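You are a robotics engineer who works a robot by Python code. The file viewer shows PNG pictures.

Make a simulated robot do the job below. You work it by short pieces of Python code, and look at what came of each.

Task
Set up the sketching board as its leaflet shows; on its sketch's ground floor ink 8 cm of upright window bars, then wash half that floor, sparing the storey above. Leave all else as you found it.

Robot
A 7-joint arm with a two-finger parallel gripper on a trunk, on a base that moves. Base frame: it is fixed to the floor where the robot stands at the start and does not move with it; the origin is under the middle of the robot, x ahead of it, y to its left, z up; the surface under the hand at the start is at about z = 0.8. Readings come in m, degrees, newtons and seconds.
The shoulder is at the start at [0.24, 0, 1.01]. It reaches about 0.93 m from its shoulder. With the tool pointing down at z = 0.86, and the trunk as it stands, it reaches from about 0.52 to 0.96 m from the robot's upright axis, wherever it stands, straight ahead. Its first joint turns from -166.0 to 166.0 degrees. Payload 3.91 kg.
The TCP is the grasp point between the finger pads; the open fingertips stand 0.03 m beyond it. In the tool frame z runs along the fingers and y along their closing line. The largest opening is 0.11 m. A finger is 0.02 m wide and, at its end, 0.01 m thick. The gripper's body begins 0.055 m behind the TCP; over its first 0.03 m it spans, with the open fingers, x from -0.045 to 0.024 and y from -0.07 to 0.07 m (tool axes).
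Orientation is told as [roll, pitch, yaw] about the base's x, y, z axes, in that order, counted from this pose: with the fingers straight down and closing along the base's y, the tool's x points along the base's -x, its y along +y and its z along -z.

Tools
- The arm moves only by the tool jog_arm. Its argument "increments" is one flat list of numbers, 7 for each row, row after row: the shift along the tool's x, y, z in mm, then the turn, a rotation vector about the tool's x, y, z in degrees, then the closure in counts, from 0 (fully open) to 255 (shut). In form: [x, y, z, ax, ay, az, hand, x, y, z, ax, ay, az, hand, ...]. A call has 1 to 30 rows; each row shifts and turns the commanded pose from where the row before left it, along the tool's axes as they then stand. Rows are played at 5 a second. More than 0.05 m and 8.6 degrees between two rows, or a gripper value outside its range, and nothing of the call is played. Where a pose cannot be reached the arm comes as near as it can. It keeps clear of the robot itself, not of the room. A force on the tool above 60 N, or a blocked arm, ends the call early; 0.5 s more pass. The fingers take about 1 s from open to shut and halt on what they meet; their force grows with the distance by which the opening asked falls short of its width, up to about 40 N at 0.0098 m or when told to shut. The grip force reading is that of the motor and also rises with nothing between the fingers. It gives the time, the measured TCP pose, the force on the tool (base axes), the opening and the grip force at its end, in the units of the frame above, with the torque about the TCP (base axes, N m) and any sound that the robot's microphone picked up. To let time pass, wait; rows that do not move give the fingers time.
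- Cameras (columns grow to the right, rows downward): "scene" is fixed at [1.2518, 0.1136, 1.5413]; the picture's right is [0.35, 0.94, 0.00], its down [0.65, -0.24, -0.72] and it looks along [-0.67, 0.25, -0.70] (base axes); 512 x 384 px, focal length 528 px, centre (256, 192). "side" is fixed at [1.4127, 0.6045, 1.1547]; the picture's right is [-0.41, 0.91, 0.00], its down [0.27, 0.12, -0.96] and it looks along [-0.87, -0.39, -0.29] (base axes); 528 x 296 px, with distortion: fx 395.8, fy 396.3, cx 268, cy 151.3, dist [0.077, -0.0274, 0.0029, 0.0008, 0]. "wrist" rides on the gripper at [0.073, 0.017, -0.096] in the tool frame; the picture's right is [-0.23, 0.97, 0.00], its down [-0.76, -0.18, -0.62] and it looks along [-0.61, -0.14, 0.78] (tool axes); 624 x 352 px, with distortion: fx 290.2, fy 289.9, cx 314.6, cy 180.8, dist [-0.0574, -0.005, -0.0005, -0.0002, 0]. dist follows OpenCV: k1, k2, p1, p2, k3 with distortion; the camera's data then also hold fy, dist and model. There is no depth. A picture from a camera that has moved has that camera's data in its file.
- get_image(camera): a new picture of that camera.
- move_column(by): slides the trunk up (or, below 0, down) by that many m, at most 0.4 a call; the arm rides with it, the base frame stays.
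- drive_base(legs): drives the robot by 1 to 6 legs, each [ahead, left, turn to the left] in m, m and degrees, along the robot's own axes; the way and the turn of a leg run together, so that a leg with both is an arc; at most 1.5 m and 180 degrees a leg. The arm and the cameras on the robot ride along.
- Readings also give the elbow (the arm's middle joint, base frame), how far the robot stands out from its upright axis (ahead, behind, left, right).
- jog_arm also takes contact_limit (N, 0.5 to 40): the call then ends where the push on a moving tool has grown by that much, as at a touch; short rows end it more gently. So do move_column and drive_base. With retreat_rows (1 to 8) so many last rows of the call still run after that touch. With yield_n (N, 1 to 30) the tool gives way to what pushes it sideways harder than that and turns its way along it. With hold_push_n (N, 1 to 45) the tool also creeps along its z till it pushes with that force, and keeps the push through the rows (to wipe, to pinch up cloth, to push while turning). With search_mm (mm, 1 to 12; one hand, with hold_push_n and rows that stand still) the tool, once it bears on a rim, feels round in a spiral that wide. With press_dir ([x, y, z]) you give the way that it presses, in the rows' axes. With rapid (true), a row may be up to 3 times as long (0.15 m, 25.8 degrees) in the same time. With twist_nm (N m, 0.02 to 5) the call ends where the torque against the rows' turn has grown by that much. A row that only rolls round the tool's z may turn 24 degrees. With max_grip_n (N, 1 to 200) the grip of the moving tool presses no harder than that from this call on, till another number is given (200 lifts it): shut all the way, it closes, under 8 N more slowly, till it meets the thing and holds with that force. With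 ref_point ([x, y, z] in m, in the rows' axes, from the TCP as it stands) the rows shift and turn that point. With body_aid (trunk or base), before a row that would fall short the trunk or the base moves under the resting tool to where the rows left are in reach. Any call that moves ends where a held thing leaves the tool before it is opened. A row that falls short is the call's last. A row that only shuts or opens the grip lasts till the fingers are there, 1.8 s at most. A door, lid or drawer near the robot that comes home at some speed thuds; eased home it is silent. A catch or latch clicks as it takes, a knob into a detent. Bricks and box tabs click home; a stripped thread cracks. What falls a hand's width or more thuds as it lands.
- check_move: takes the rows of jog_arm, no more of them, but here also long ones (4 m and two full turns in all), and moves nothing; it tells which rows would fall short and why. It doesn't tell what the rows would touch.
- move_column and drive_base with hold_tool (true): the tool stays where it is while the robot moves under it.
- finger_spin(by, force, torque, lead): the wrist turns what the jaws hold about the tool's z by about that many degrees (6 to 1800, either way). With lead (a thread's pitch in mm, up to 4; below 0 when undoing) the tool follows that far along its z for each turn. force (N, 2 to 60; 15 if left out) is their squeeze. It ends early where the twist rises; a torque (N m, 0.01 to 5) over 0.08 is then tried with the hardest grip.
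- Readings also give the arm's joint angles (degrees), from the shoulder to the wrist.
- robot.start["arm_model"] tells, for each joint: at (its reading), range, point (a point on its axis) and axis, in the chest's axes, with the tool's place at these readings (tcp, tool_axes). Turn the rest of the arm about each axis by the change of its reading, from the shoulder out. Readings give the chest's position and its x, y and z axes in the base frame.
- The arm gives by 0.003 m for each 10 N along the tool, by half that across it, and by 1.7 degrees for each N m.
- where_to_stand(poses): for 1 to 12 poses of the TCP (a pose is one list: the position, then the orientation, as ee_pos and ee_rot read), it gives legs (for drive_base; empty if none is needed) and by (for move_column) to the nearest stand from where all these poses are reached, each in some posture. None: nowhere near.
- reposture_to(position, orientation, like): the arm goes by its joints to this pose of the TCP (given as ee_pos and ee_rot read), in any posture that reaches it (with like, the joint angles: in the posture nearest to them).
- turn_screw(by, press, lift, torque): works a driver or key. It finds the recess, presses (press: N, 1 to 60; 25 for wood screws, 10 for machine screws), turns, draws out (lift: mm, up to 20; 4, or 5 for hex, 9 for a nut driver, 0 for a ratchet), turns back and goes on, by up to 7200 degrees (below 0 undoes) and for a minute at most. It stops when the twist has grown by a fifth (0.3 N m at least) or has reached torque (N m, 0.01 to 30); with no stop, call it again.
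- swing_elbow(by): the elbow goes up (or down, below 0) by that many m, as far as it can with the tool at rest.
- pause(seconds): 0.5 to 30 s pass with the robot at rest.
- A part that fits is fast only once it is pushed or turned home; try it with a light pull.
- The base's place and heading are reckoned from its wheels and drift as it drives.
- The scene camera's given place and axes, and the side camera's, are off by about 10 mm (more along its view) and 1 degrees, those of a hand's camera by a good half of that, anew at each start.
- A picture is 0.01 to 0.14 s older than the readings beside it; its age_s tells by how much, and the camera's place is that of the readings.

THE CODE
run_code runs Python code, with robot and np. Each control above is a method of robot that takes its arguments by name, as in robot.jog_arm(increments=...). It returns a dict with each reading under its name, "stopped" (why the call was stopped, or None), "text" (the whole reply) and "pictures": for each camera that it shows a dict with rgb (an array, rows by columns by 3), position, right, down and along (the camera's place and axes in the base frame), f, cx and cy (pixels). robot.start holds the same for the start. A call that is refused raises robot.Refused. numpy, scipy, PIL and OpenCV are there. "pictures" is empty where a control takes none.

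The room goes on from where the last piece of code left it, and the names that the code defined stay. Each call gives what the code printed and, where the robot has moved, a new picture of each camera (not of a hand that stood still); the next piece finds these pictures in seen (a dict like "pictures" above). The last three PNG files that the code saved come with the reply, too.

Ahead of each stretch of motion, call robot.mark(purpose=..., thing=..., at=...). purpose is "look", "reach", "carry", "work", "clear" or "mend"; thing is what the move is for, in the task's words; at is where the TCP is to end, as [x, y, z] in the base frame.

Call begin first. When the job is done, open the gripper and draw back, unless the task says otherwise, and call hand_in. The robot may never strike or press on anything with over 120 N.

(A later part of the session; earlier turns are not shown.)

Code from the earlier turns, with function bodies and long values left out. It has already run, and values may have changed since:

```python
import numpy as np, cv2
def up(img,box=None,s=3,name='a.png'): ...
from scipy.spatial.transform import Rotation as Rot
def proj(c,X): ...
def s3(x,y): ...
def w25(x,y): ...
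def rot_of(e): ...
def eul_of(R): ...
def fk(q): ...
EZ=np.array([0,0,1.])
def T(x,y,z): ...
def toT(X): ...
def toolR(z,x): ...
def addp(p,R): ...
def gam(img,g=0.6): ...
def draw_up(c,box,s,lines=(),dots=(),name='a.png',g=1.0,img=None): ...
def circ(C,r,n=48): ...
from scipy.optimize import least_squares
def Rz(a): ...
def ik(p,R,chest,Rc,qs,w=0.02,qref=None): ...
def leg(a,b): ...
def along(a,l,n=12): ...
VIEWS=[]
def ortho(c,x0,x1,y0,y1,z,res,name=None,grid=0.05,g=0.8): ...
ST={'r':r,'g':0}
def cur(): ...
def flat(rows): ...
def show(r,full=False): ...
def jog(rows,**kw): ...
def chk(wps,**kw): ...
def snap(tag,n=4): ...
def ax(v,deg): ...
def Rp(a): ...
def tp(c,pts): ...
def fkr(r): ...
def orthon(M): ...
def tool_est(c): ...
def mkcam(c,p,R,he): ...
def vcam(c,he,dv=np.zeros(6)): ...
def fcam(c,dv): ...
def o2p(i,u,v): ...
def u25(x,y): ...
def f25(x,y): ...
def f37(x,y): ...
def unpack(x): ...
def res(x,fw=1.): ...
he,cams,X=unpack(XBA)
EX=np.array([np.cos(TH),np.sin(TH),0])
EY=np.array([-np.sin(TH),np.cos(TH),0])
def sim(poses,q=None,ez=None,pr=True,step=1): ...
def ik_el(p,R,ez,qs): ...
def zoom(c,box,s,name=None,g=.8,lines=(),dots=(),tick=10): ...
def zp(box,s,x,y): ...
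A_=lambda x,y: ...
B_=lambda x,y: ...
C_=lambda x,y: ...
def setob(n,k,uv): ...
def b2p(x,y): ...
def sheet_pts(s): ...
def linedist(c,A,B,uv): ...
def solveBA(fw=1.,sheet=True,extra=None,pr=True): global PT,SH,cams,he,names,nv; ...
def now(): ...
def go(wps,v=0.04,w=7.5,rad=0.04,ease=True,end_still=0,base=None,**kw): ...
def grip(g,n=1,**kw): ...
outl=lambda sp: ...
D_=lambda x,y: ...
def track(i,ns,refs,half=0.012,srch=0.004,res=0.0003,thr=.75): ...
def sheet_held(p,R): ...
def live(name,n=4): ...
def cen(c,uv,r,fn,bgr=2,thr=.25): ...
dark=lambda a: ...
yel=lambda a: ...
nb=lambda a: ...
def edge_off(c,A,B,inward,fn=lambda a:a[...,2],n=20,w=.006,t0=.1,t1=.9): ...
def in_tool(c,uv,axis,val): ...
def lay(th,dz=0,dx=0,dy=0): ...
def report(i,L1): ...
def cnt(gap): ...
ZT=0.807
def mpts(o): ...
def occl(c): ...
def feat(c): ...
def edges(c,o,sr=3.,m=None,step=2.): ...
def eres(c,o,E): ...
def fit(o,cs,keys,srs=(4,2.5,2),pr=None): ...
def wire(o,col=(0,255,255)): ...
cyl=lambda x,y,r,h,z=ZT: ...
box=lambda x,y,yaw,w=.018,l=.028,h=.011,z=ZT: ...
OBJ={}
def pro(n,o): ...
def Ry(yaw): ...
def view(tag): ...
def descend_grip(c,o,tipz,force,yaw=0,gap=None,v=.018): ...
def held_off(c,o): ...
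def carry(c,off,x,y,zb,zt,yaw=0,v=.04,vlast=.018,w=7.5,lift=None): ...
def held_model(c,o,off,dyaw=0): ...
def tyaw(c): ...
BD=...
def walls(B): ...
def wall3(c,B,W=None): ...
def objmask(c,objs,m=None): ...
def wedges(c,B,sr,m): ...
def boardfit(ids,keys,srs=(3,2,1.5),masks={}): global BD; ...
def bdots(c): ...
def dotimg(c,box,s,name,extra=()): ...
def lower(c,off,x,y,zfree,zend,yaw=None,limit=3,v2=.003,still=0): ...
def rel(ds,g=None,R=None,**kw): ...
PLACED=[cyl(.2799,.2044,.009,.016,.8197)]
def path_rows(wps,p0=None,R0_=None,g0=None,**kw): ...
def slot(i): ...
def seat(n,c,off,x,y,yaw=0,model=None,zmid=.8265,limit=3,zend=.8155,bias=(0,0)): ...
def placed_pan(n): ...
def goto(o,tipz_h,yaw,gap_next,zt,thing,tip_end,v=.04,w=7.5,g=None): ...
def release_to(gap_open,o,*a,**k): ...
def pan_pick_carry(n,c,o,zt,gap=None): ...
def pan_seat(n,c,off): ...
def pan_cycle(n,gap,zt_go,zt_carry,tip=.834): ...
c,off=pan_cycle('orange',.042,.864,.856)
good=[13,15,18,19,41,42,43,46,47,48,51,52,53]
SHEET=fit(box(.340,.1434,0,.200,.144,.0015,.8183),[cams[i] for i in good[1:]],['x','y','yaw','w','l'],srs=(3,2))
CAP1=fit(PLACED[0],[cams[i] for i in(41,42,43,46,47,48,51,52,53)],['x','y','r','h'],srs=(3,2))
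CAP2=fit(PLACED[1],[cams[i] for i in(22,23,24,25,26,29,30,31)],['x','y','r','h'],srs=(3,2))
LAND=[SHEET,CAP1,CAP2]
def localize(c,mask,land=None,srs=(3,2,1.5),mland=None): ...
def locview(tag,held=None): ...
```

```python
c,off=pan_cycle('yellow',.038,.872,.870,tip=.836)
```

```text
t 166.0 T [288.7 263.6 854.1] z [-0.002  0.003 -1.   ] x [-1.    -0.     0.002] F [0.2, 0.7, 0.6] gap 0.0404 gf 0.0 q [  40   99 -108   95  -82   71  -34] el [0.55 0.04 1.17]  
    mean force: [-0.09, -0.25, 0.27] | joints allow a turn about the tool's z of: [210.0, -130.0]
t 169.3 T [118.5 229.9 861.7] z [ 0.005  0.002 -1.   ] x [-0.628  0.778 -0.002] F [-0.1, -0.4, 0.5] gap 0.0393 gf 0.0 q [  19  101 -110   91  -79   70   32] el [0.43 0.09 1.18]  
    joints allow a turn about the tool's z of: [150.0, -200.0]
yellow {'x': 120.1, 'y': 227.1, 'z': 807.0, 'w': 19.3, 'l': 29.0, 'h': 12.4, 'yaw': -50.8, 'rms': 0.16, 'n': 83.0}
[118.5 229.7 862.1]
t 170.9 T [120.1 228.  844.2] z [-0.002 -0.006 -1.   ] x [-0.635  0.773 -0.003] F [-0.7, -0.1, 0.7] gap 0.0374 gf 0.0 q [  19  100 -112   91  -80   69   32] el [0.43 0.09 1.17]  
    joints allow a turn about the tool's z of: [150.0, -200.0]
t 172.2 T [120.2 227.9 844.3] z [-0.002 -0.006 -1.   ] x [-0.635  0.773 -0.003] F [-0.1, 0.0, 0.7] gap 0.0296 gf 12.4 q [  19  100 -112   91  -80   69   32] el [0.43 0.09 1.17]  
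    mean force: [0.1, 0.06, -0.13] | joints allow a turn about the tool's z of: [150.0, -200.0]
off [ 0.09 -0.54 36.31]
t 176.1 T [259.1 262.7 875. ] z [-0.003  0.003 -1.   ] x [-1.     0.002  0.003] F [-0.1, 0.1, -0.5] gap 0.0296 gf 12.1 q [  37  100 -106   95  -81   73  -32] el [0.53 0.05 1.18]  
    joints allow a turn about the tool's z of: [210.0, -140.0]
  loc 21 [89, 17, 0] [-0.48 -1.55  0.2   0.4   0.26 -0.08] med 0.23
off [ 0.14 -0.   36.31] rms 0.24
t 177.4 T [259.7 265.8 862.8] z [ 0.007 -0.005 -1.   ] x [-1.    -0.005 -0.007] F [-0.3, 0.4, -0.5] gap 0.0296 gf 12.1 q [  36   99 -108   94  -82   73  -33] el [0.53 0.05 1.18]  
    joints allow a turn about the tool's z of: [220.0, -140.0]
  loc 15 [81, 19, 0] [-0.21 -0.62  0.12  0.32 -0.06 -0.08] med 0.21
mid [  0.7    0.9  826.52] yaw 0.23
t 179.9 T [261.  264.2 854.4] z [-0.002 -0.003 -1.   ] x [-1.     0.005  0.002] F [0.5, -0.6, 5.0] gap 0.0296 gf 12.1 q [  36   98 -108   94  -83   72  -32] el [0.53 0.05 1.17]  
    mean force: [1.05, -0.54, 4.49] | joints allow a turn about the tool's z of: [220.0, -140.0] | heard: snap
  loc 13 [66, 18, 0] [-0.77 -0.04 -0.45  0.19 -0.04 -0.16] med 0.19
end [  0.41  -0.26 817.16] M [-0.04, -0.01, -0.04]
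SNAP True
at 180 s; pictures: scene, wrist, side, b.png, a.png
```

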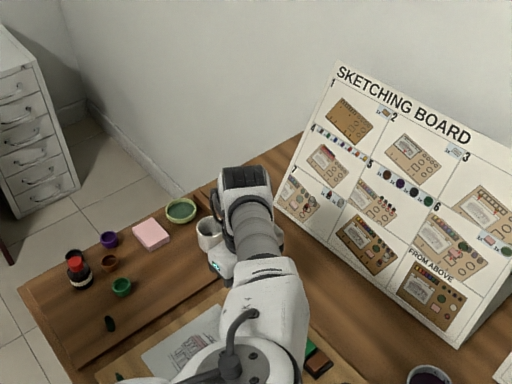

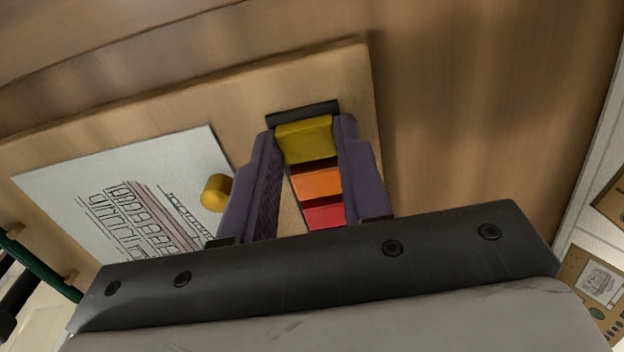

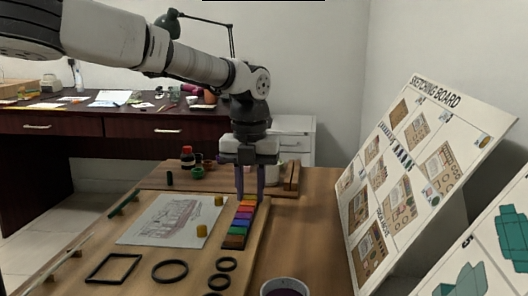

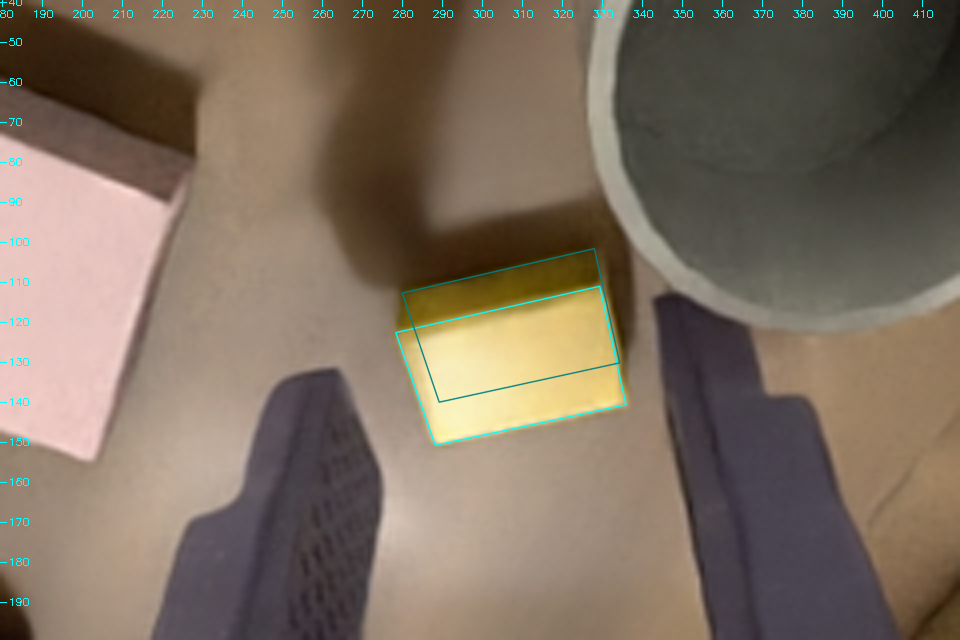

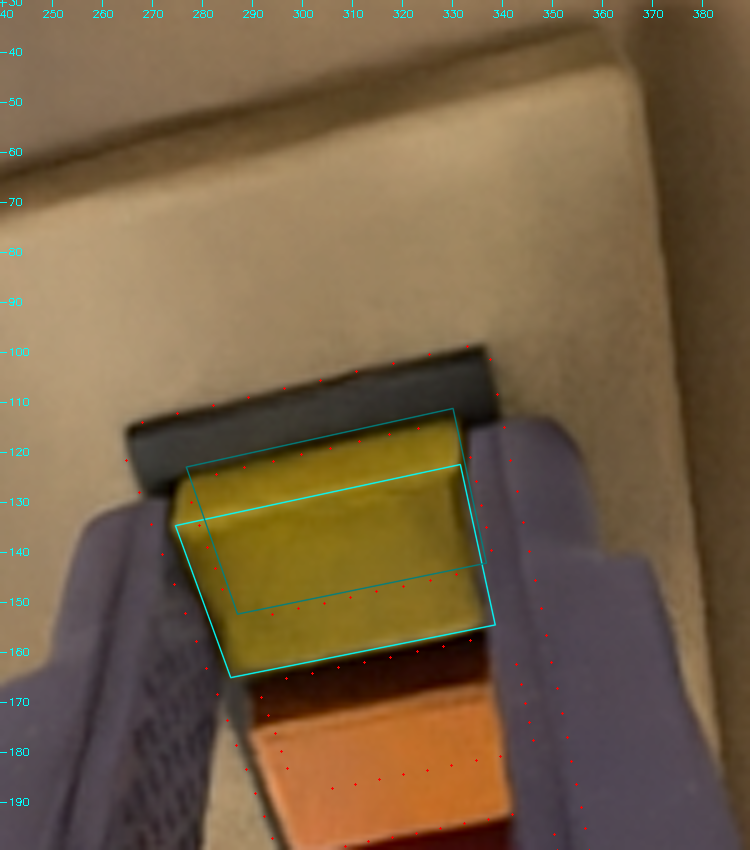

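```python
placed_pan('yellow')
for n in('potG','potB','potP','potK'): OBJ[n].update(r=.015,r0=.012,h=.020)
o=OBJ['potB']; r=release_to(.040,o,.845,25,.039,.876,'brown pot',.816)
c=view('potB')
def disc(o,r,z): return cyl(o['x'],o['y'],r,.00005,z)
d1=fit(disc(o,.0125,.827),[c],['x','y','r'],srs=(3,2)); pro('inner',d1)
d2=fit(disc(d1,.015,.827),[c],['x','y','r'],srs=(2,2)); pro('outer',d2); print(np.round(toT(c['tp'])*1000,1))
oo=dict(o); oo.update(x=d1['x'],y=d1['y'])
zoom(c,(220,50,400,190),7,'a.png',lines=wire(d1)+wire(oo,(255,255,0)))
zoom(cams[44],(380,60,470,160),9,'b.png'); zoom(cams[39],(150,0,270,80),9,'c.png')
```

```text
t 180.9 T [261.  264.2 854.4] z [-0.002 -0.003 -1.   ] x [-1.     0.005  0.002] F [0.3, -0.1, -0.7] gap 0.0405 gf 0.0 q [  36   98 -108   94  -82   72  -32] el [0.53 0.05 1.17]  
    mean force: [0.27, 0.12, 0.09] | joints allow a turn about the tool's z of: [220.0, -140.0]
t 184.1 T [ 54.  119.4 872.6] z [ 0.005  0.001 -1.   ] x [-0.906 -0.424 -0.005] F [0.5, 0.6, -0.3] gap 0.0405 gf 0.1 q [  14  100 -105  105  -84   73  -24] el [0.4  0.09 1.18]  
    joints allow a turn about the tool's z of: [200.0, -140.0]
inner {'x': 54.3, 'y': 119.5, 'z': 827.0, 'r': 12.5, 'h': 0.1, 'rms': 0.17, 'n': 67.0}
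outer {'x': 54.2, 'y': 119.5, 'z': 827.0, 'r': 15.1, 'h': 0.1, 'rms': 0.09, 'n': 50.0}
[ 53.7 119.6 872.1]
at 184 s; pictures: scene, wrist, side, a.png, b.png, c.png
```

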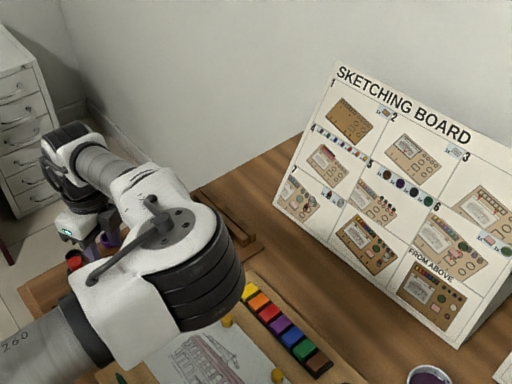

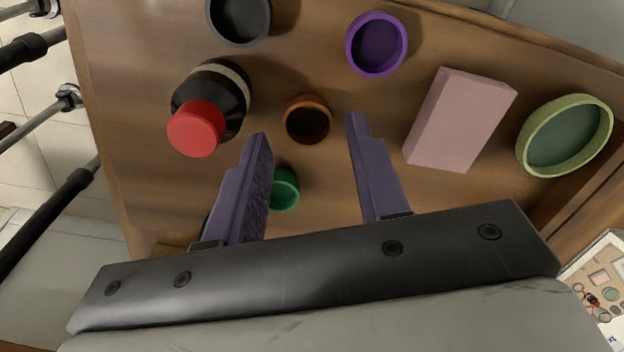

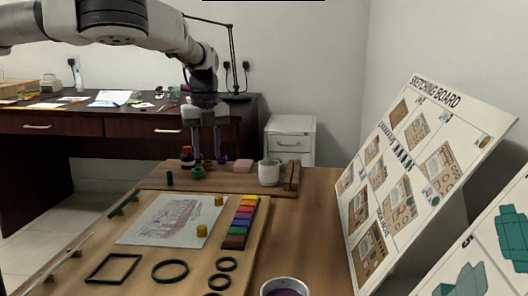

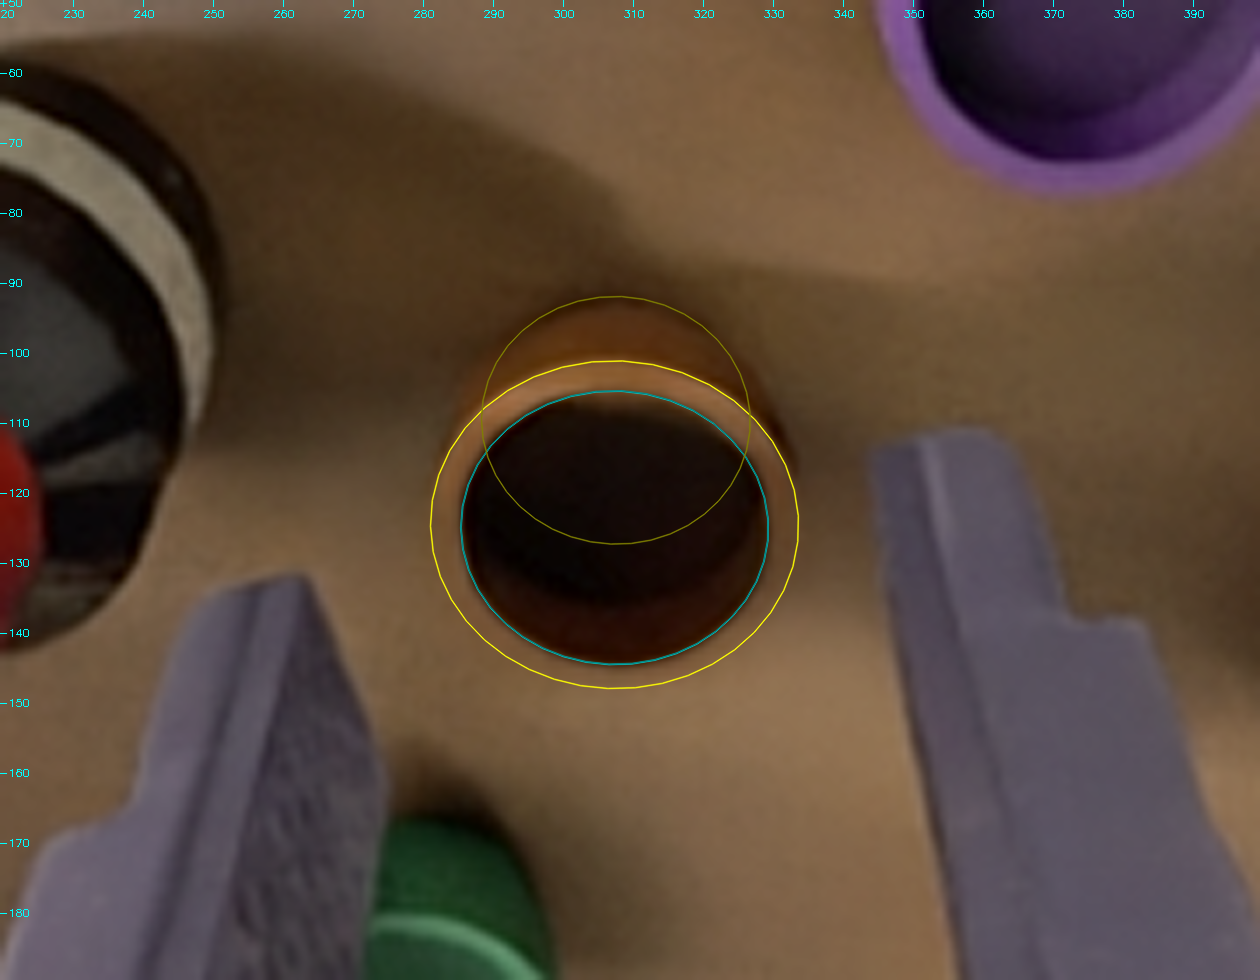

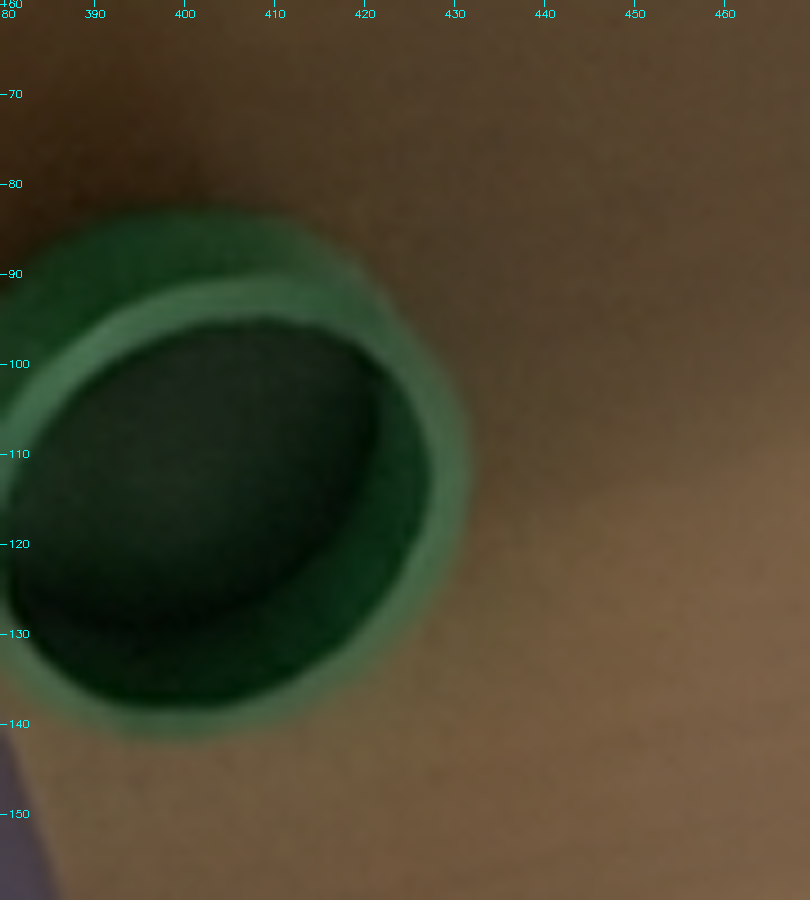

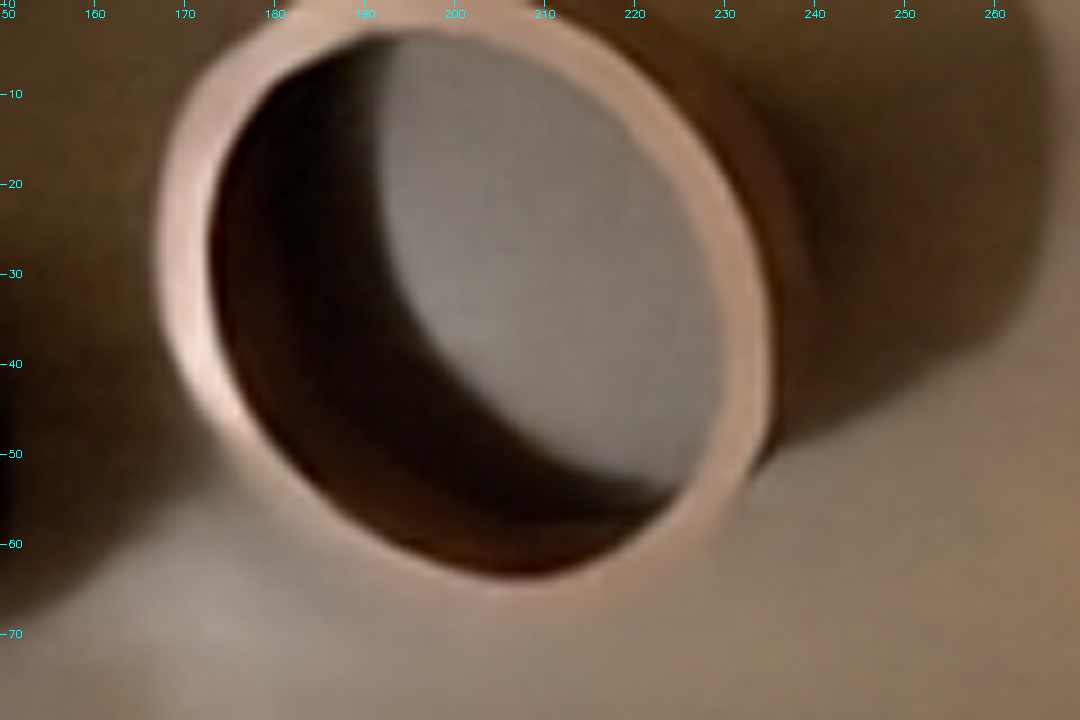

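```python
iv=len(VIEWS)-1
dB=fit(disc(d1,.0125,.827),[cams[i] for i in(4,5,20,39,27,iv)],['x','y','z','r'],srs=(3,2,1.5)); pro('B',dB)
dG=fit(disc(dict(x=.113,y=.1107),.0125,.827),[cams[i] for i in(4,5,11,12,16,17,39,44,27)],['x','y','z','r'],srs=(3,2,1.5)); pro('G',dG)
dP=fit(disc(OBJ['potP'],.0125,.827),[cams[i] for i in(4,5,20,iv)],['x','y','z','r'],srs=(3,2,1.5)); pro('P',dP)
dK=fit(disc(OBJ['potK'],.0125,.827),[cams[i] for i in(4,5,20,iv)],['x','y','z','r'],srs=(3,2,1.5)); pro('K',dK)
print([(i,v['tag']) for i,v in enumerate(VIEWS)])
```

```text
B {'x': 54.1, 'y': 119.8, 'z': 827.1, 'r': 12.6, 'h': 0.1, 'rms': 0.24, 'n': 304.0}
G {'x': 112.2, 'y': 110.7, 'z': 827.1, 'r': 12.6, 'h': 0.1, 'rms': 0.24, 'n': 524.0}
P {'x': 5.2, 'y': 143.9, 'z': 827.1, 'r': 12.6, 'h': 0.1, 'rms': 0.16, 'n': 151.0}
K {'x': 4.7, 'y': 77.0, 'z': 826.4, 'r': 12.6, 'h': 0.1, 'rms': 0.17, 'n': 107.0}
[(0, 'stand'), (1, 'face'), (2, 'pins'), (3, 'mid'), (4, 'pre'), (5, 'gripped'), (6, 'hover'), (7, 'laid'), (8, 'laid2'), (9, 'opened'), (10, 'out'), (11, 'cap1'), (12, 'cap1g'), (13, 'pin1h'), (14, 'pin1d'), (15, 'pin1e'), (16, 'cap2'), (17, 'cap2g'), (18, 'pin2h'), (19, 'pin2d'), (20, 'brown'), (21, 'browng'), (22, 'brownh'), (23, 'brownm'), (24, 'browns'), (25, 'brownp'), (26, 'green'), (27, 'green'), (28, 'greeng'), (29, 'greenh'), (30, 'greenm'), (31, 'greens'), (32, 'brownpress'), (33, 'brownpress2'), (34, 'blue'), (35, 'blueg'), (36, 'blueh'), (37, 'bluem'), (38, 'blues'), (39, 'purple'), (40, 'purpleg'), (41, 'purpleh'), (42, 'purplem'), (43, 'purples'), (44, 'red'), (45, 'redg'), (46, 'redh'), (47, 'redm'), (48, 'reds'), (49, 'orange'), (50, 'orangeg'), (51, 'orangeh'), (52, 'orangem'), (53, 'oranges'), (54, 'yellow'), (55, 'yellowg'), (56, 'yellowh'), (57, 'yellowm'), (58, 'yellows'), (59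, 'potB')]
at 184 s; pictures: none, as the robot has not moved
```

```python
for n,d in(('potB',dB),('potG',dG),('potP',dP),('potK',dK)): OBJ[n].update(x=d['x'],y=d['y'])
def pring(i): return BD['px']+i*BD['pp'],BD['py']
def round_off(c,x,y,rin,h,zbot):
    d=fit(cyl(x,y,rin,.00005,zbot+h),[c],['x','y'],srs=(3,2,1.5))
    return c['tR'].T@(T(d['x'],d['y'],zbot)-c['tp']),d
def pot_pick_carry(n,c,yaw,i,zt,thing):
    o=OBJ[n]; _,d=round_off(c,o['x'],o['y'],.0126,.020,ZT); pro(n,d); assert np.hypot(d['x']-o['x'],d['y']-o['y'])<.003
    ok=descend_grip(c,d,.816,15,yaw=yaw); assert ok
    assert abs(ST['r']['finger_gap']-.0295)<.002
    c=view(n+'g'); p=toT(c['tp']); off,d=round_off(c,p[0],p[1],.0126,.020,ZT); print('off',np.round(off*1000,2),d['rms']); off[1]=0
    x,y=pring(i); robot.mark(purpose='carry',thing=thing,at=list(T(x,y,.857)))
    carry(c,off,x,y,.846,zt,v=.032,vlast=.013); assert not ST['r']['stopped']
    c=locview(n+'h',(o,off)); hm=held_model(c,o,off); off2,d=round_off(c,hm['x'],hm['y'],.0126,.020,hm['z']); print('off',np.round(off2*1000,2),d['rms'])
    dotimg(c,(100,0,420,230),4,'a.png',wire(d)); off2[1]=0
    return c,off2
c,off=pot_pick_carry('potB',c,25,3,.853,'brown pot')
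```

```text
potB {'x': 54.3, 'y': 119.5, 'z': 827.0, 'r': 12.6, 'h': 0.1, 'rms': 0.17, 'n': 68.0}
t 185.4 T [ 55.2 119.9 845.5] z [-0.006 -0.005 -1.   ] x [-0.905 -0.426  0.007] F [0.8, -0.5, -0.2] gap 0.0405 gf 0.0 q [  14   98 -108  104  -87   71  -24] el [0.4  0.1  1.16]  
    joints allow a turn about the tool's z of: [200.0, -140.0]
t 186.9 T [ 55.  119.9 845.4] z [-0.006 -0.003 -1.   ] x [-0.907 -0.421  0.007] F [0.0, 0.1, 0.5] gap 0.0287 gf 11.4 q [  14   98 -108  104  -87   71  -23] el [0.4  0.1  1.16]  
    mean force: [-0.09, -0.13, 0.34] | joints allow a turn about the tool's z of: [200.0, -140.0]
off [-0.11 -0.22 39.23] 0.1443493458952697
t 192.0 T [606.8 266.2 885.1] z [ 0.002  0.002 -1.   ] x [-1.     0.003 -0.002] F [0.5, 0.0, -0.6] gap 0.0287 gf 11.8 q [  67  100 -107   84  -78   75  -74] el [ 0.67 -0.08  1.18]  
    joints allow a turn about the tool's z of: [260.0, -90.0]
  loc 129 [0, 0, 0] [-1.06 -0.37 -0.14  0.08  0.61 -0.07] med 0.38
off [-0.28 -0.27 39.23] 0.1784308421050025
at 192 s; pictures: scene, wrist, side, a.png
```

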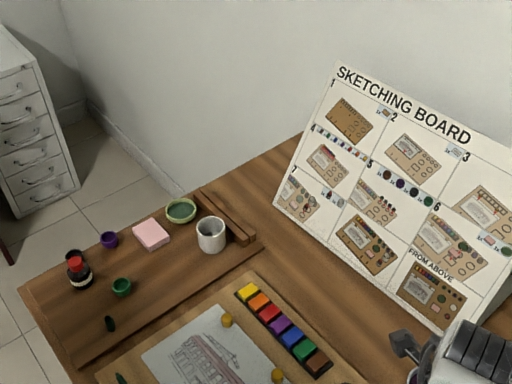

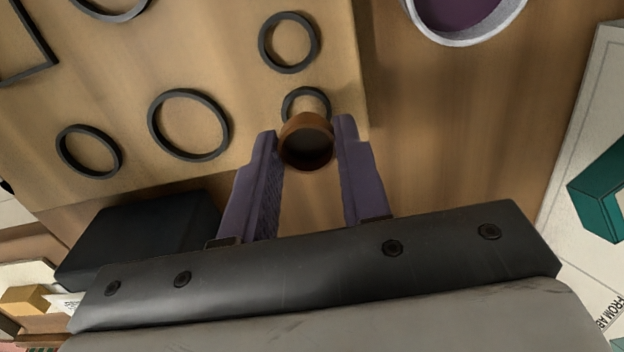

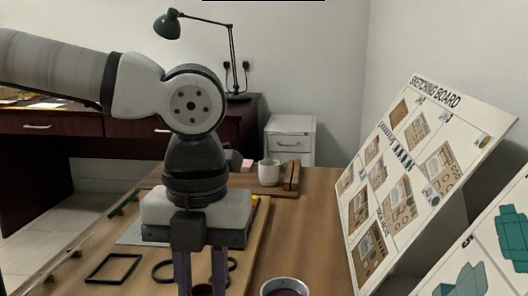

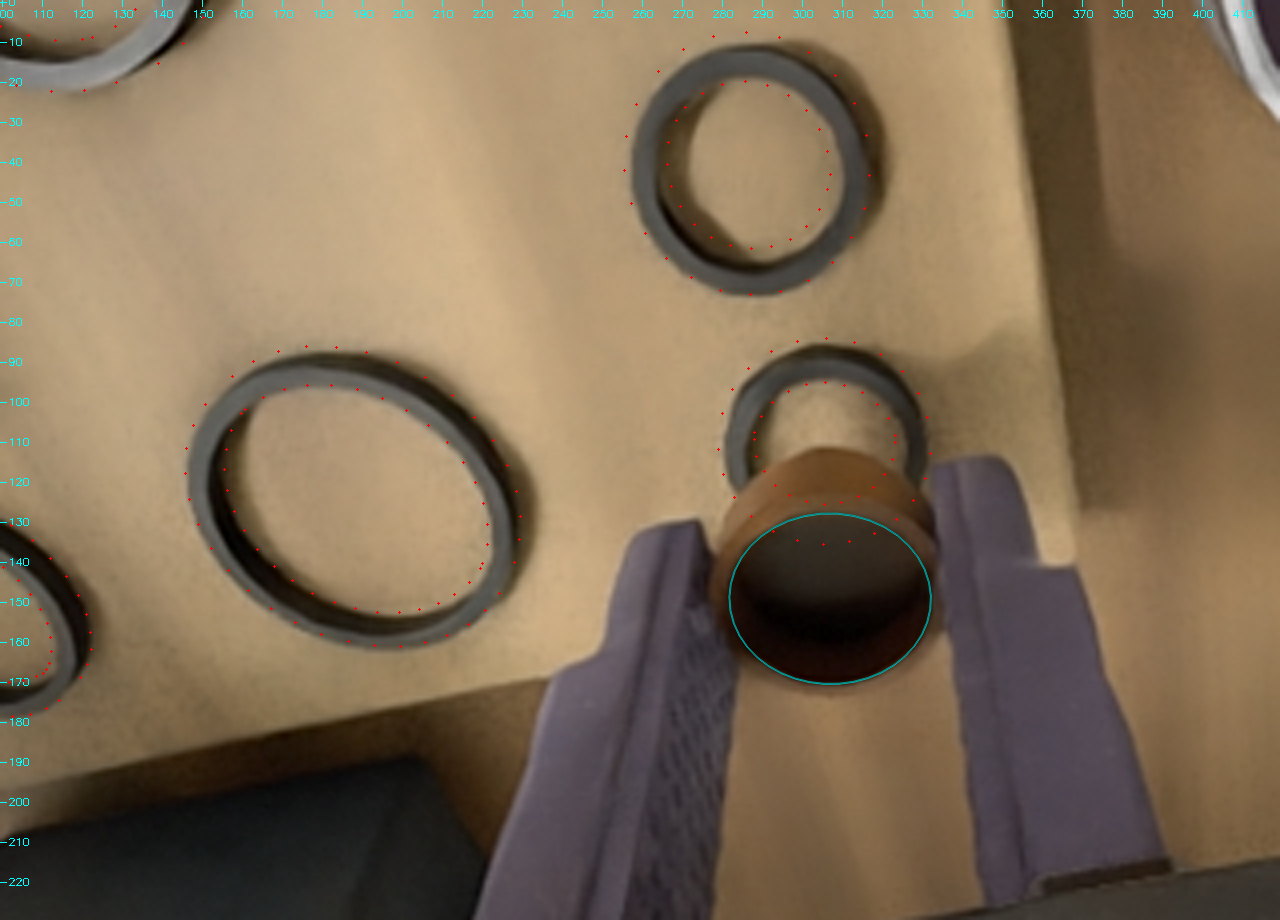

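```python
iv=len(VIEWS)-1; cams[iv]=vcam(VIEWS[iv],he)
BD.update(pri=.0124,pro=.0156,dri=.0224,dro=.0256,cri=.0224,cro=.0256,bri=.0184,bro=.0216,rw=.0622,rl=.046,rt=.003,sw=.021,sl=.031,ow=.1926,ol=.0374)
ids=[13,18,19,22,23,26,32,iv]; ms={}
for i in ids:
    c_=cams[i]; pl=[o for o in PLACED[:2]]
    if i in(26,32): pl+=PLACED[2:3]
    if i==32: pl+=PLACED[3:4]
    p=toT(c_['tp']); 
    if i!=26 and i!=32: pl.append(box(p[0],p[1],0,.024,.032,.02,p[2]-.036) if i!=iv else held_model(c_,OBJ['potB'],off))
    ms[i]=objmask(c_,pl)
loc=boardfit(ids,['px','py','pp','pri','pro','dx','dy','dri','dro','cx','cy','cri','cro','bx','by','bri','bro','rx','ry','rw','rl','rt','sw','sl','ow','ol','hr'],srs=(3,2,1.5),masks=ms)
print({k:round(float(v)*1000,1) if k!='lyaw' else round(v,2) for k,v in BD.items()})
c=cams[iv]=loc[iv]; dotimg(c,(0,0,420,230),3.5,'a.png'); print(np.round(toT(c['tp']+c['tR']@off)*1000,2),np.round(np.array(pring(3))*1000,2))
```

```text
13 212 [ 0.85 -0.    0.27  0.01 -0.02 -0.05]; 18 206 [-0.01 -0.02  0.13 -0.   -0.01  0.01]; 19 146 [-0.01  0.02 -0.03 -0.01 -0.   -0.01]; 22 157 [-0.05  0.08  0.28  0.02 -0.    0.01]; 23 136 [-0.02  0.13  0.28  0.03  0.01  0.01]; 26 143 [-0.88 -0.8   0.17 -0.01  0.01 -0.  ]; 32 104 [-1.52 -0.88  1.26 -0.02  0.01  0.  ]; 61 123 [-0.2  -0.47  0.35 -0.02  0.02  0.01]; med 0.18
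{'zb': 818.3, 'hr': 3.7, 'lx': 339.5, 'ly': 264.2, 'lyaw': np.float64(0.02), 'pitch': 26.9, 'sw': 20.7, 'sl': 30.5, 'ow': 193.0, 'ol': 37.9, 'px': 479.7, 'py': 264.4, 'pp': 42.4, 'pri': 11.8, 'pro': 16.5, 'dx': 503.7, 'dy': 187.0, 'dri': 20.7, 'dro': 25.3, 'cx': 597.4, 'cy': 187.6, 'cri': 23.2, 'cro': 25.5, 'bx': 598.0, 'by': 107.9, 'bri': 19.0, 'bro': 21.4, 'rx': 505.1, 'ry': 104.7, 'rw': 62.8, 'rl': 44.9, 'rt': 3.8}
[606.33 265.61 846.57] [606.98 264.42]
at 192 s; pictures: a.png
```

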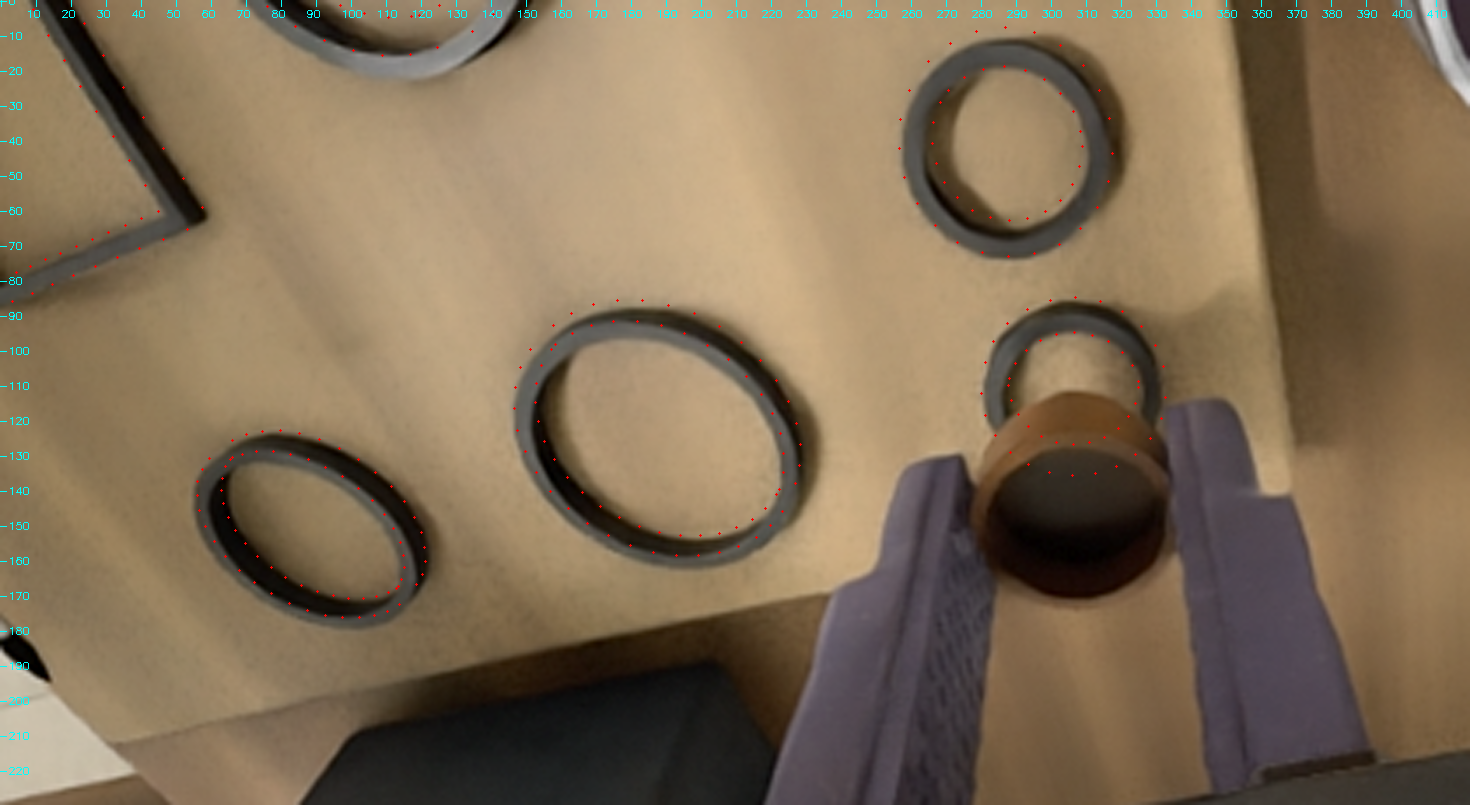

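```python
def wfeat(c):
    a=c['rgb'].astype(np.float32); return 400*np.minimum((a[...,0]-a[...,2])/(a[...,0]+a[...,2]+70),.22)+.25*np.minimum(a[...,0],110)
def wedges(c,B,sr,m):
    X,N_,G=wall3(c,B); uv=proj(c,X); t=proj(c,X+np.cross(EZ,N_)*.0005)-uv; n=np.c_[t[:,1],-t[:,0]]; n/=np.linalg.norm(n,axis=1,keepdims=True)+1e-12
    n*=np.sign(((proj(c,X+N_*.0005)-uv)*n).sum(1))[:,None]
    H,W_=m.shape; ok=(uv[:,0]>sr+2)&(uv[:,0]<W_-sr-3)&(uv[:,1]>sr+2)&(uv[:,1]<H-sr-3); idx=np.where(ok)[0]
    md=cv2.dilate(m,np.ones((5,5),np.uint8)); idx=idx[md[np.round(uv[idx,1]).astype(int),np.round(uv[idx,0]).astype(int)]==0]
    if not len(idx): return idx,np.zeros((0,2)),np.zeros((0,2))
    s=np.arange(-sr,sr+.01,.25); q=(uv[idx,None]+s[None,:,None]*n[idx,None]).astype(np.float32)
    pr_=cv2.remap(wfeat(c),q[...,0],q[...,1],cv2.INTER_CUBIC)
    g=pr_[:,3:]-pr_[:,:-3]; k=g.argmax(1); ii=np.arange(len(k)); good=(k>0)&(k<g.shape[1]-1)&(g[ii,k]>8); kk=np.clip(k,1,g.shape[1]-2)
    dd=.5*(g[ii,kk-1]-g[ii,kk+1])/(g[ii,kk-1]-2*g[ii,kk]+g[ii,kk+1]-1e-9); off_=s[kk]+.375+.25*dd
    return idx[good],n[idx][good],(uv[idx]+n[idx]*off_[:,None])[good]
cams[iv]=vcam(VIEWS[iv],he)
BD.update(pri=.0125,pro=.0155,dri=.0225,dro=.0255,cri=.0225,cro=.0255,bri=.0185,bro=.0215,rw=.0622,rl=.046,rt=.003,sw=.021,sl=.031,ow=.1926,ol=.0374,hr=.004)
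loc=boardfit(ids,['px','py','pp','dx','dy','cx','cy','bx','by','rx','ry'],srs=(4,3),masks=ms)
for i in ids: cams[i]=loc[i]
loc=boardfit(ids,['px','py','pp','pri','pro','dx','dy','dri','dro','cx','cy','cri','cro','bx','by','bri','bro','rx','ry','rw','rl','rt','sw','sl','ow','ol','hr'],srs=(3,2.5,2),masks=ms)
print({k:round(float(v)*1000,1) if k!='lyaw' else round(v,2) for k,v in BD.items()})
c=cams[iv]=loc[iv]; dotimg(c,(0,0,420,230),3.5,'a.png'); print(np.round(toT(c['tp']+c['tR']@off)*1000,2),np.round(np.array(pring(3))*1000,2))
up(np.clip(wfeat(c)*2,0,255).astype(np.uint8),(0,0,420,230),3.5,'b.png')
```

```text
13 221 [ 0.39 -0.13  1.09 -0.01  0.01 -0.11]; 18 215 [ 0.08 -0.04  0.12 -0.01  0.04 -0.01]; 19 145 [-0.18 -0.12  0.3   0.    0.06 -0.02]; 22 156 [-0.09  0.05  0.17  0.05  0.    0.04]; 23 140 [-0.18  0.1   0.18 -0.    0.02  0.06]; 26 157 [-1.03 -0.77  0.14 -0.01  0.01  0.03]; 32 109 [-1.91 -0.75  1.38 -0.04  0.01  0.09]; 61 265 [-1.64 -0.53 -0.17 -0.01  0.15 -0.01]; med 0.52
13 223 [ 0.18  0.06 -0.71 -0.01 -0.   -0.  ]; 18 217 [-0.23 -0.04 -0.09 -0.02 -0.01  0.04]; 19 148 [-0.06 -0.04 -0.29 -0.01 -0.   -0.01]; 22 160 [-0.13  0.07 -0.03  0.04 -0.    0.01]; 23 142 [ 0.01  0.11 -0.06  0.01 -0.   -0.04]; 26 158 [-0.07  0.07  0.02  0.01  0.02 -0.01]; 32 107 [ 0.17 -0.05 -0.09 -0.    0.   -0.04]; 61 267 [ 0.05  0.18  0.08 -0.02  0.02 -0.01]; med 0.26
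{'zb': 818.3, 'hr': 3.2, 'lx': 339.5, 'ly': 264.2, 'lyaw': np.float64(0.02), 'pitch': 26.9, 'sw': 21.7, 'sl': 31.4, 'ow': 191.9, 'ol': 37.2, 'px': 479.8, 'py': 264.4, 'pp': 42.1, 'pri': 12.7, 'pro': 15.6, 'dx': 505.0, 'dy': 186.7, 'dri': 22.2, 'dro': 25.5, 'cx': 598.0, 'cy': 187.1, 'cri': 22.7, 'cro': 25.7, 'bx': 598.0, 'by': 106.9, 'bri': 18.3, 'bro': 21.9, 'rx': 504.8, 'ry': 104.4, 'rw': 62.8, 'rl': 46.7, 'rt': 2.4}
[604.84 265.72 846.13] [606.02 264.37]
at 192 s; pictures: a.png, b.png
```

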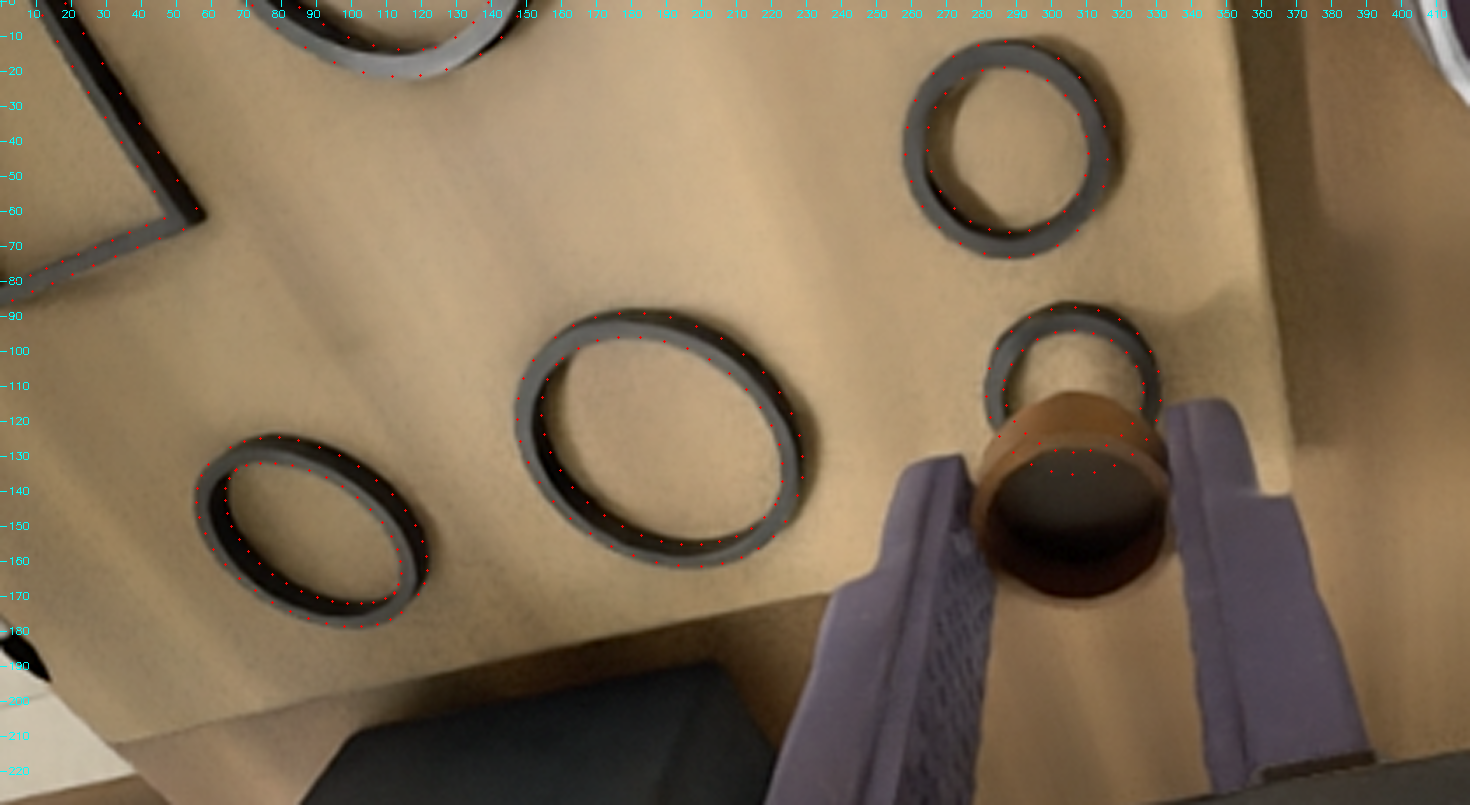

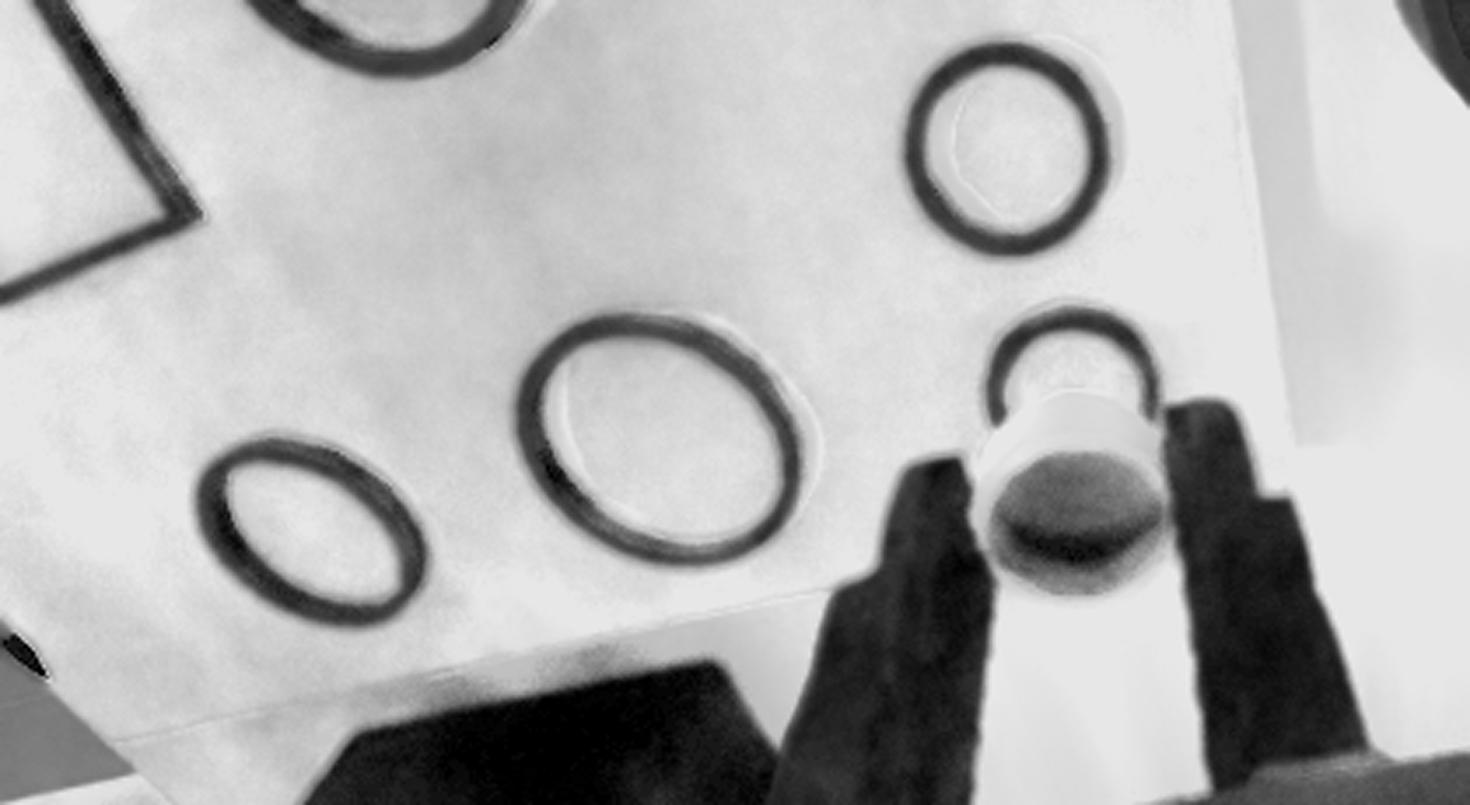

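```python
def pot_seat(n,c,off,x,y,zend=.8148,zmid=.8268,model=None):
    c,h=seat(n,c,off,x,y,limit=8,zend=zend,bias=(-.0002,0),zmid=zmid,model=model); ST['snap']='snap' in ST['r']['text']; print('SNAP',ST['snap'])
    dotimg(c,(200,30,420,220),5,'a.png'); return c,h
c,h=pot_seat('potB',c,off,*pring(3))
```

```text
t 193.3 T [605.7 262.4 866.7] z [ 0.003  0.    -1.   ] x [-1.    -0.007 -0.003] F [0.1, 0.9, 0.6] gap 0.0287 gf 12.0 q [  67   98 -108   84  -79   73  -74] el [ 0.67 -0.08  1.17]  
    joints allow a turn about the tool's z of: [260.0, -90.0]
  loc 211 [0, 0, 0] [-1.14  0.59  0.38  0.    0.03 -0.1 ] med 0.26
mid [ -1.05  -0.82 827.64] yaw 0.35
t 195.1 T [605.6 264.6 855.3] z [ 0.     0.002 -1.   ] x [-1.     0.002 -0.   ] F [1.1, -0.7, 4.2] gap 0.0287 gf 11.6 q [  67   97 -109   83  -80   72  -74] el [ 0.67 -0.08  1.16]  
    mean force: [0.87, -0.12, 3.99] | joints allow a turn about the tool's z of: [260.0, -90.0]
  loc 191 [0, 0, 0] [ 0.69  0.09  0.09  0.02 -0.01 -0.09] med 0.33
end [ -0.26   0.37 815.99] M [-0.02, 0.0, -0.02]
SNAP False
at 195 s; pictures: scene, wrist, side, a.png
```

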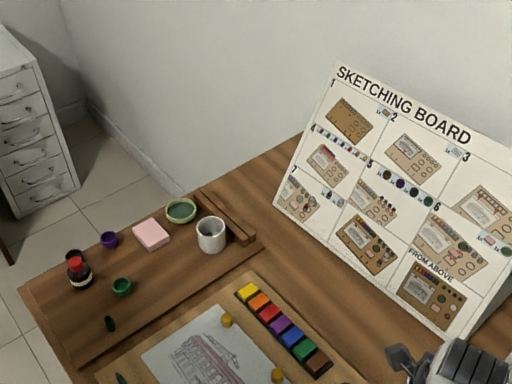

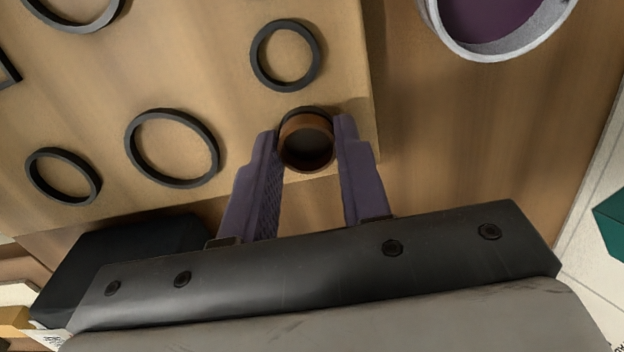

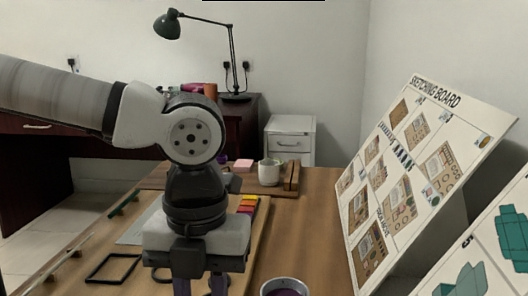

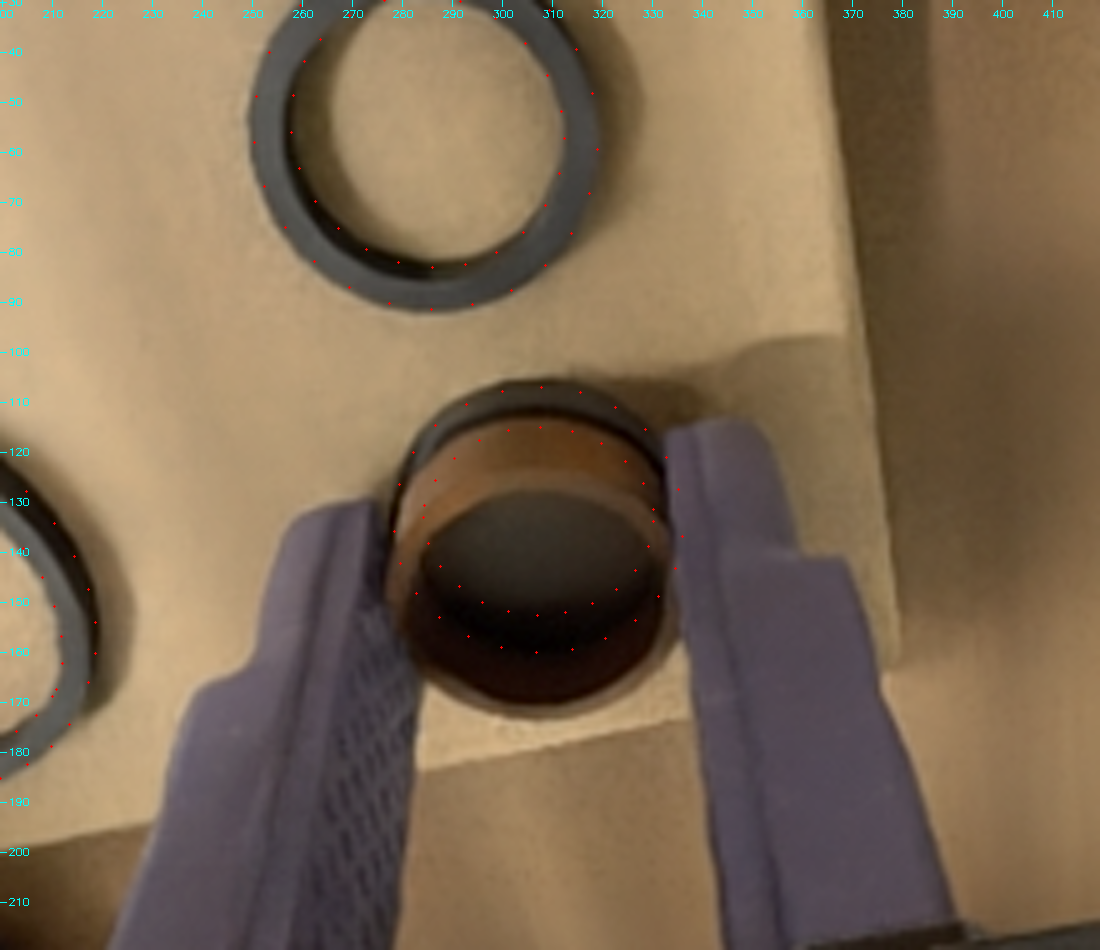

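```python
r=rel([(0,0,-1.4)]*2+[(0,0,0)]*2)
c=locview('potBp',(OBJ['potB'],off)); print(np.round(toT(c['tp']+c['tR']@off)*1000,2))
hm=held_model(c,OBJ['potB'],off); print(round_off(c,hm['x'],hm['y'],.0126,.020,hm['z'])[0]*1000)
```

```text
t 196.0 T [605.6 264.7 855.2] z [ 0.     0.003 -1.   ] x [-1.     0.002  0.   ] F [0.0, -2.0, 9.4] gap 0.0287 gf 11.8 q [  66   97 -109   83  -80   72  -74] el [ 0.67 -0.08  1.16]  
    mean force: [1.01, -0.92, 10.05] | joints allow a turn about the tool's z of: [260.0, -90.0]
  loc 191 [0, 0, 0] [ 0.71  0.04  0.18  0.02 -0.   -0.1 ] med 0.34
[605.8  264.81 815.98]
[-0.12855444 -0.26261489 39.22760784]
at 196 s; pictures: scene, wrist, side
```

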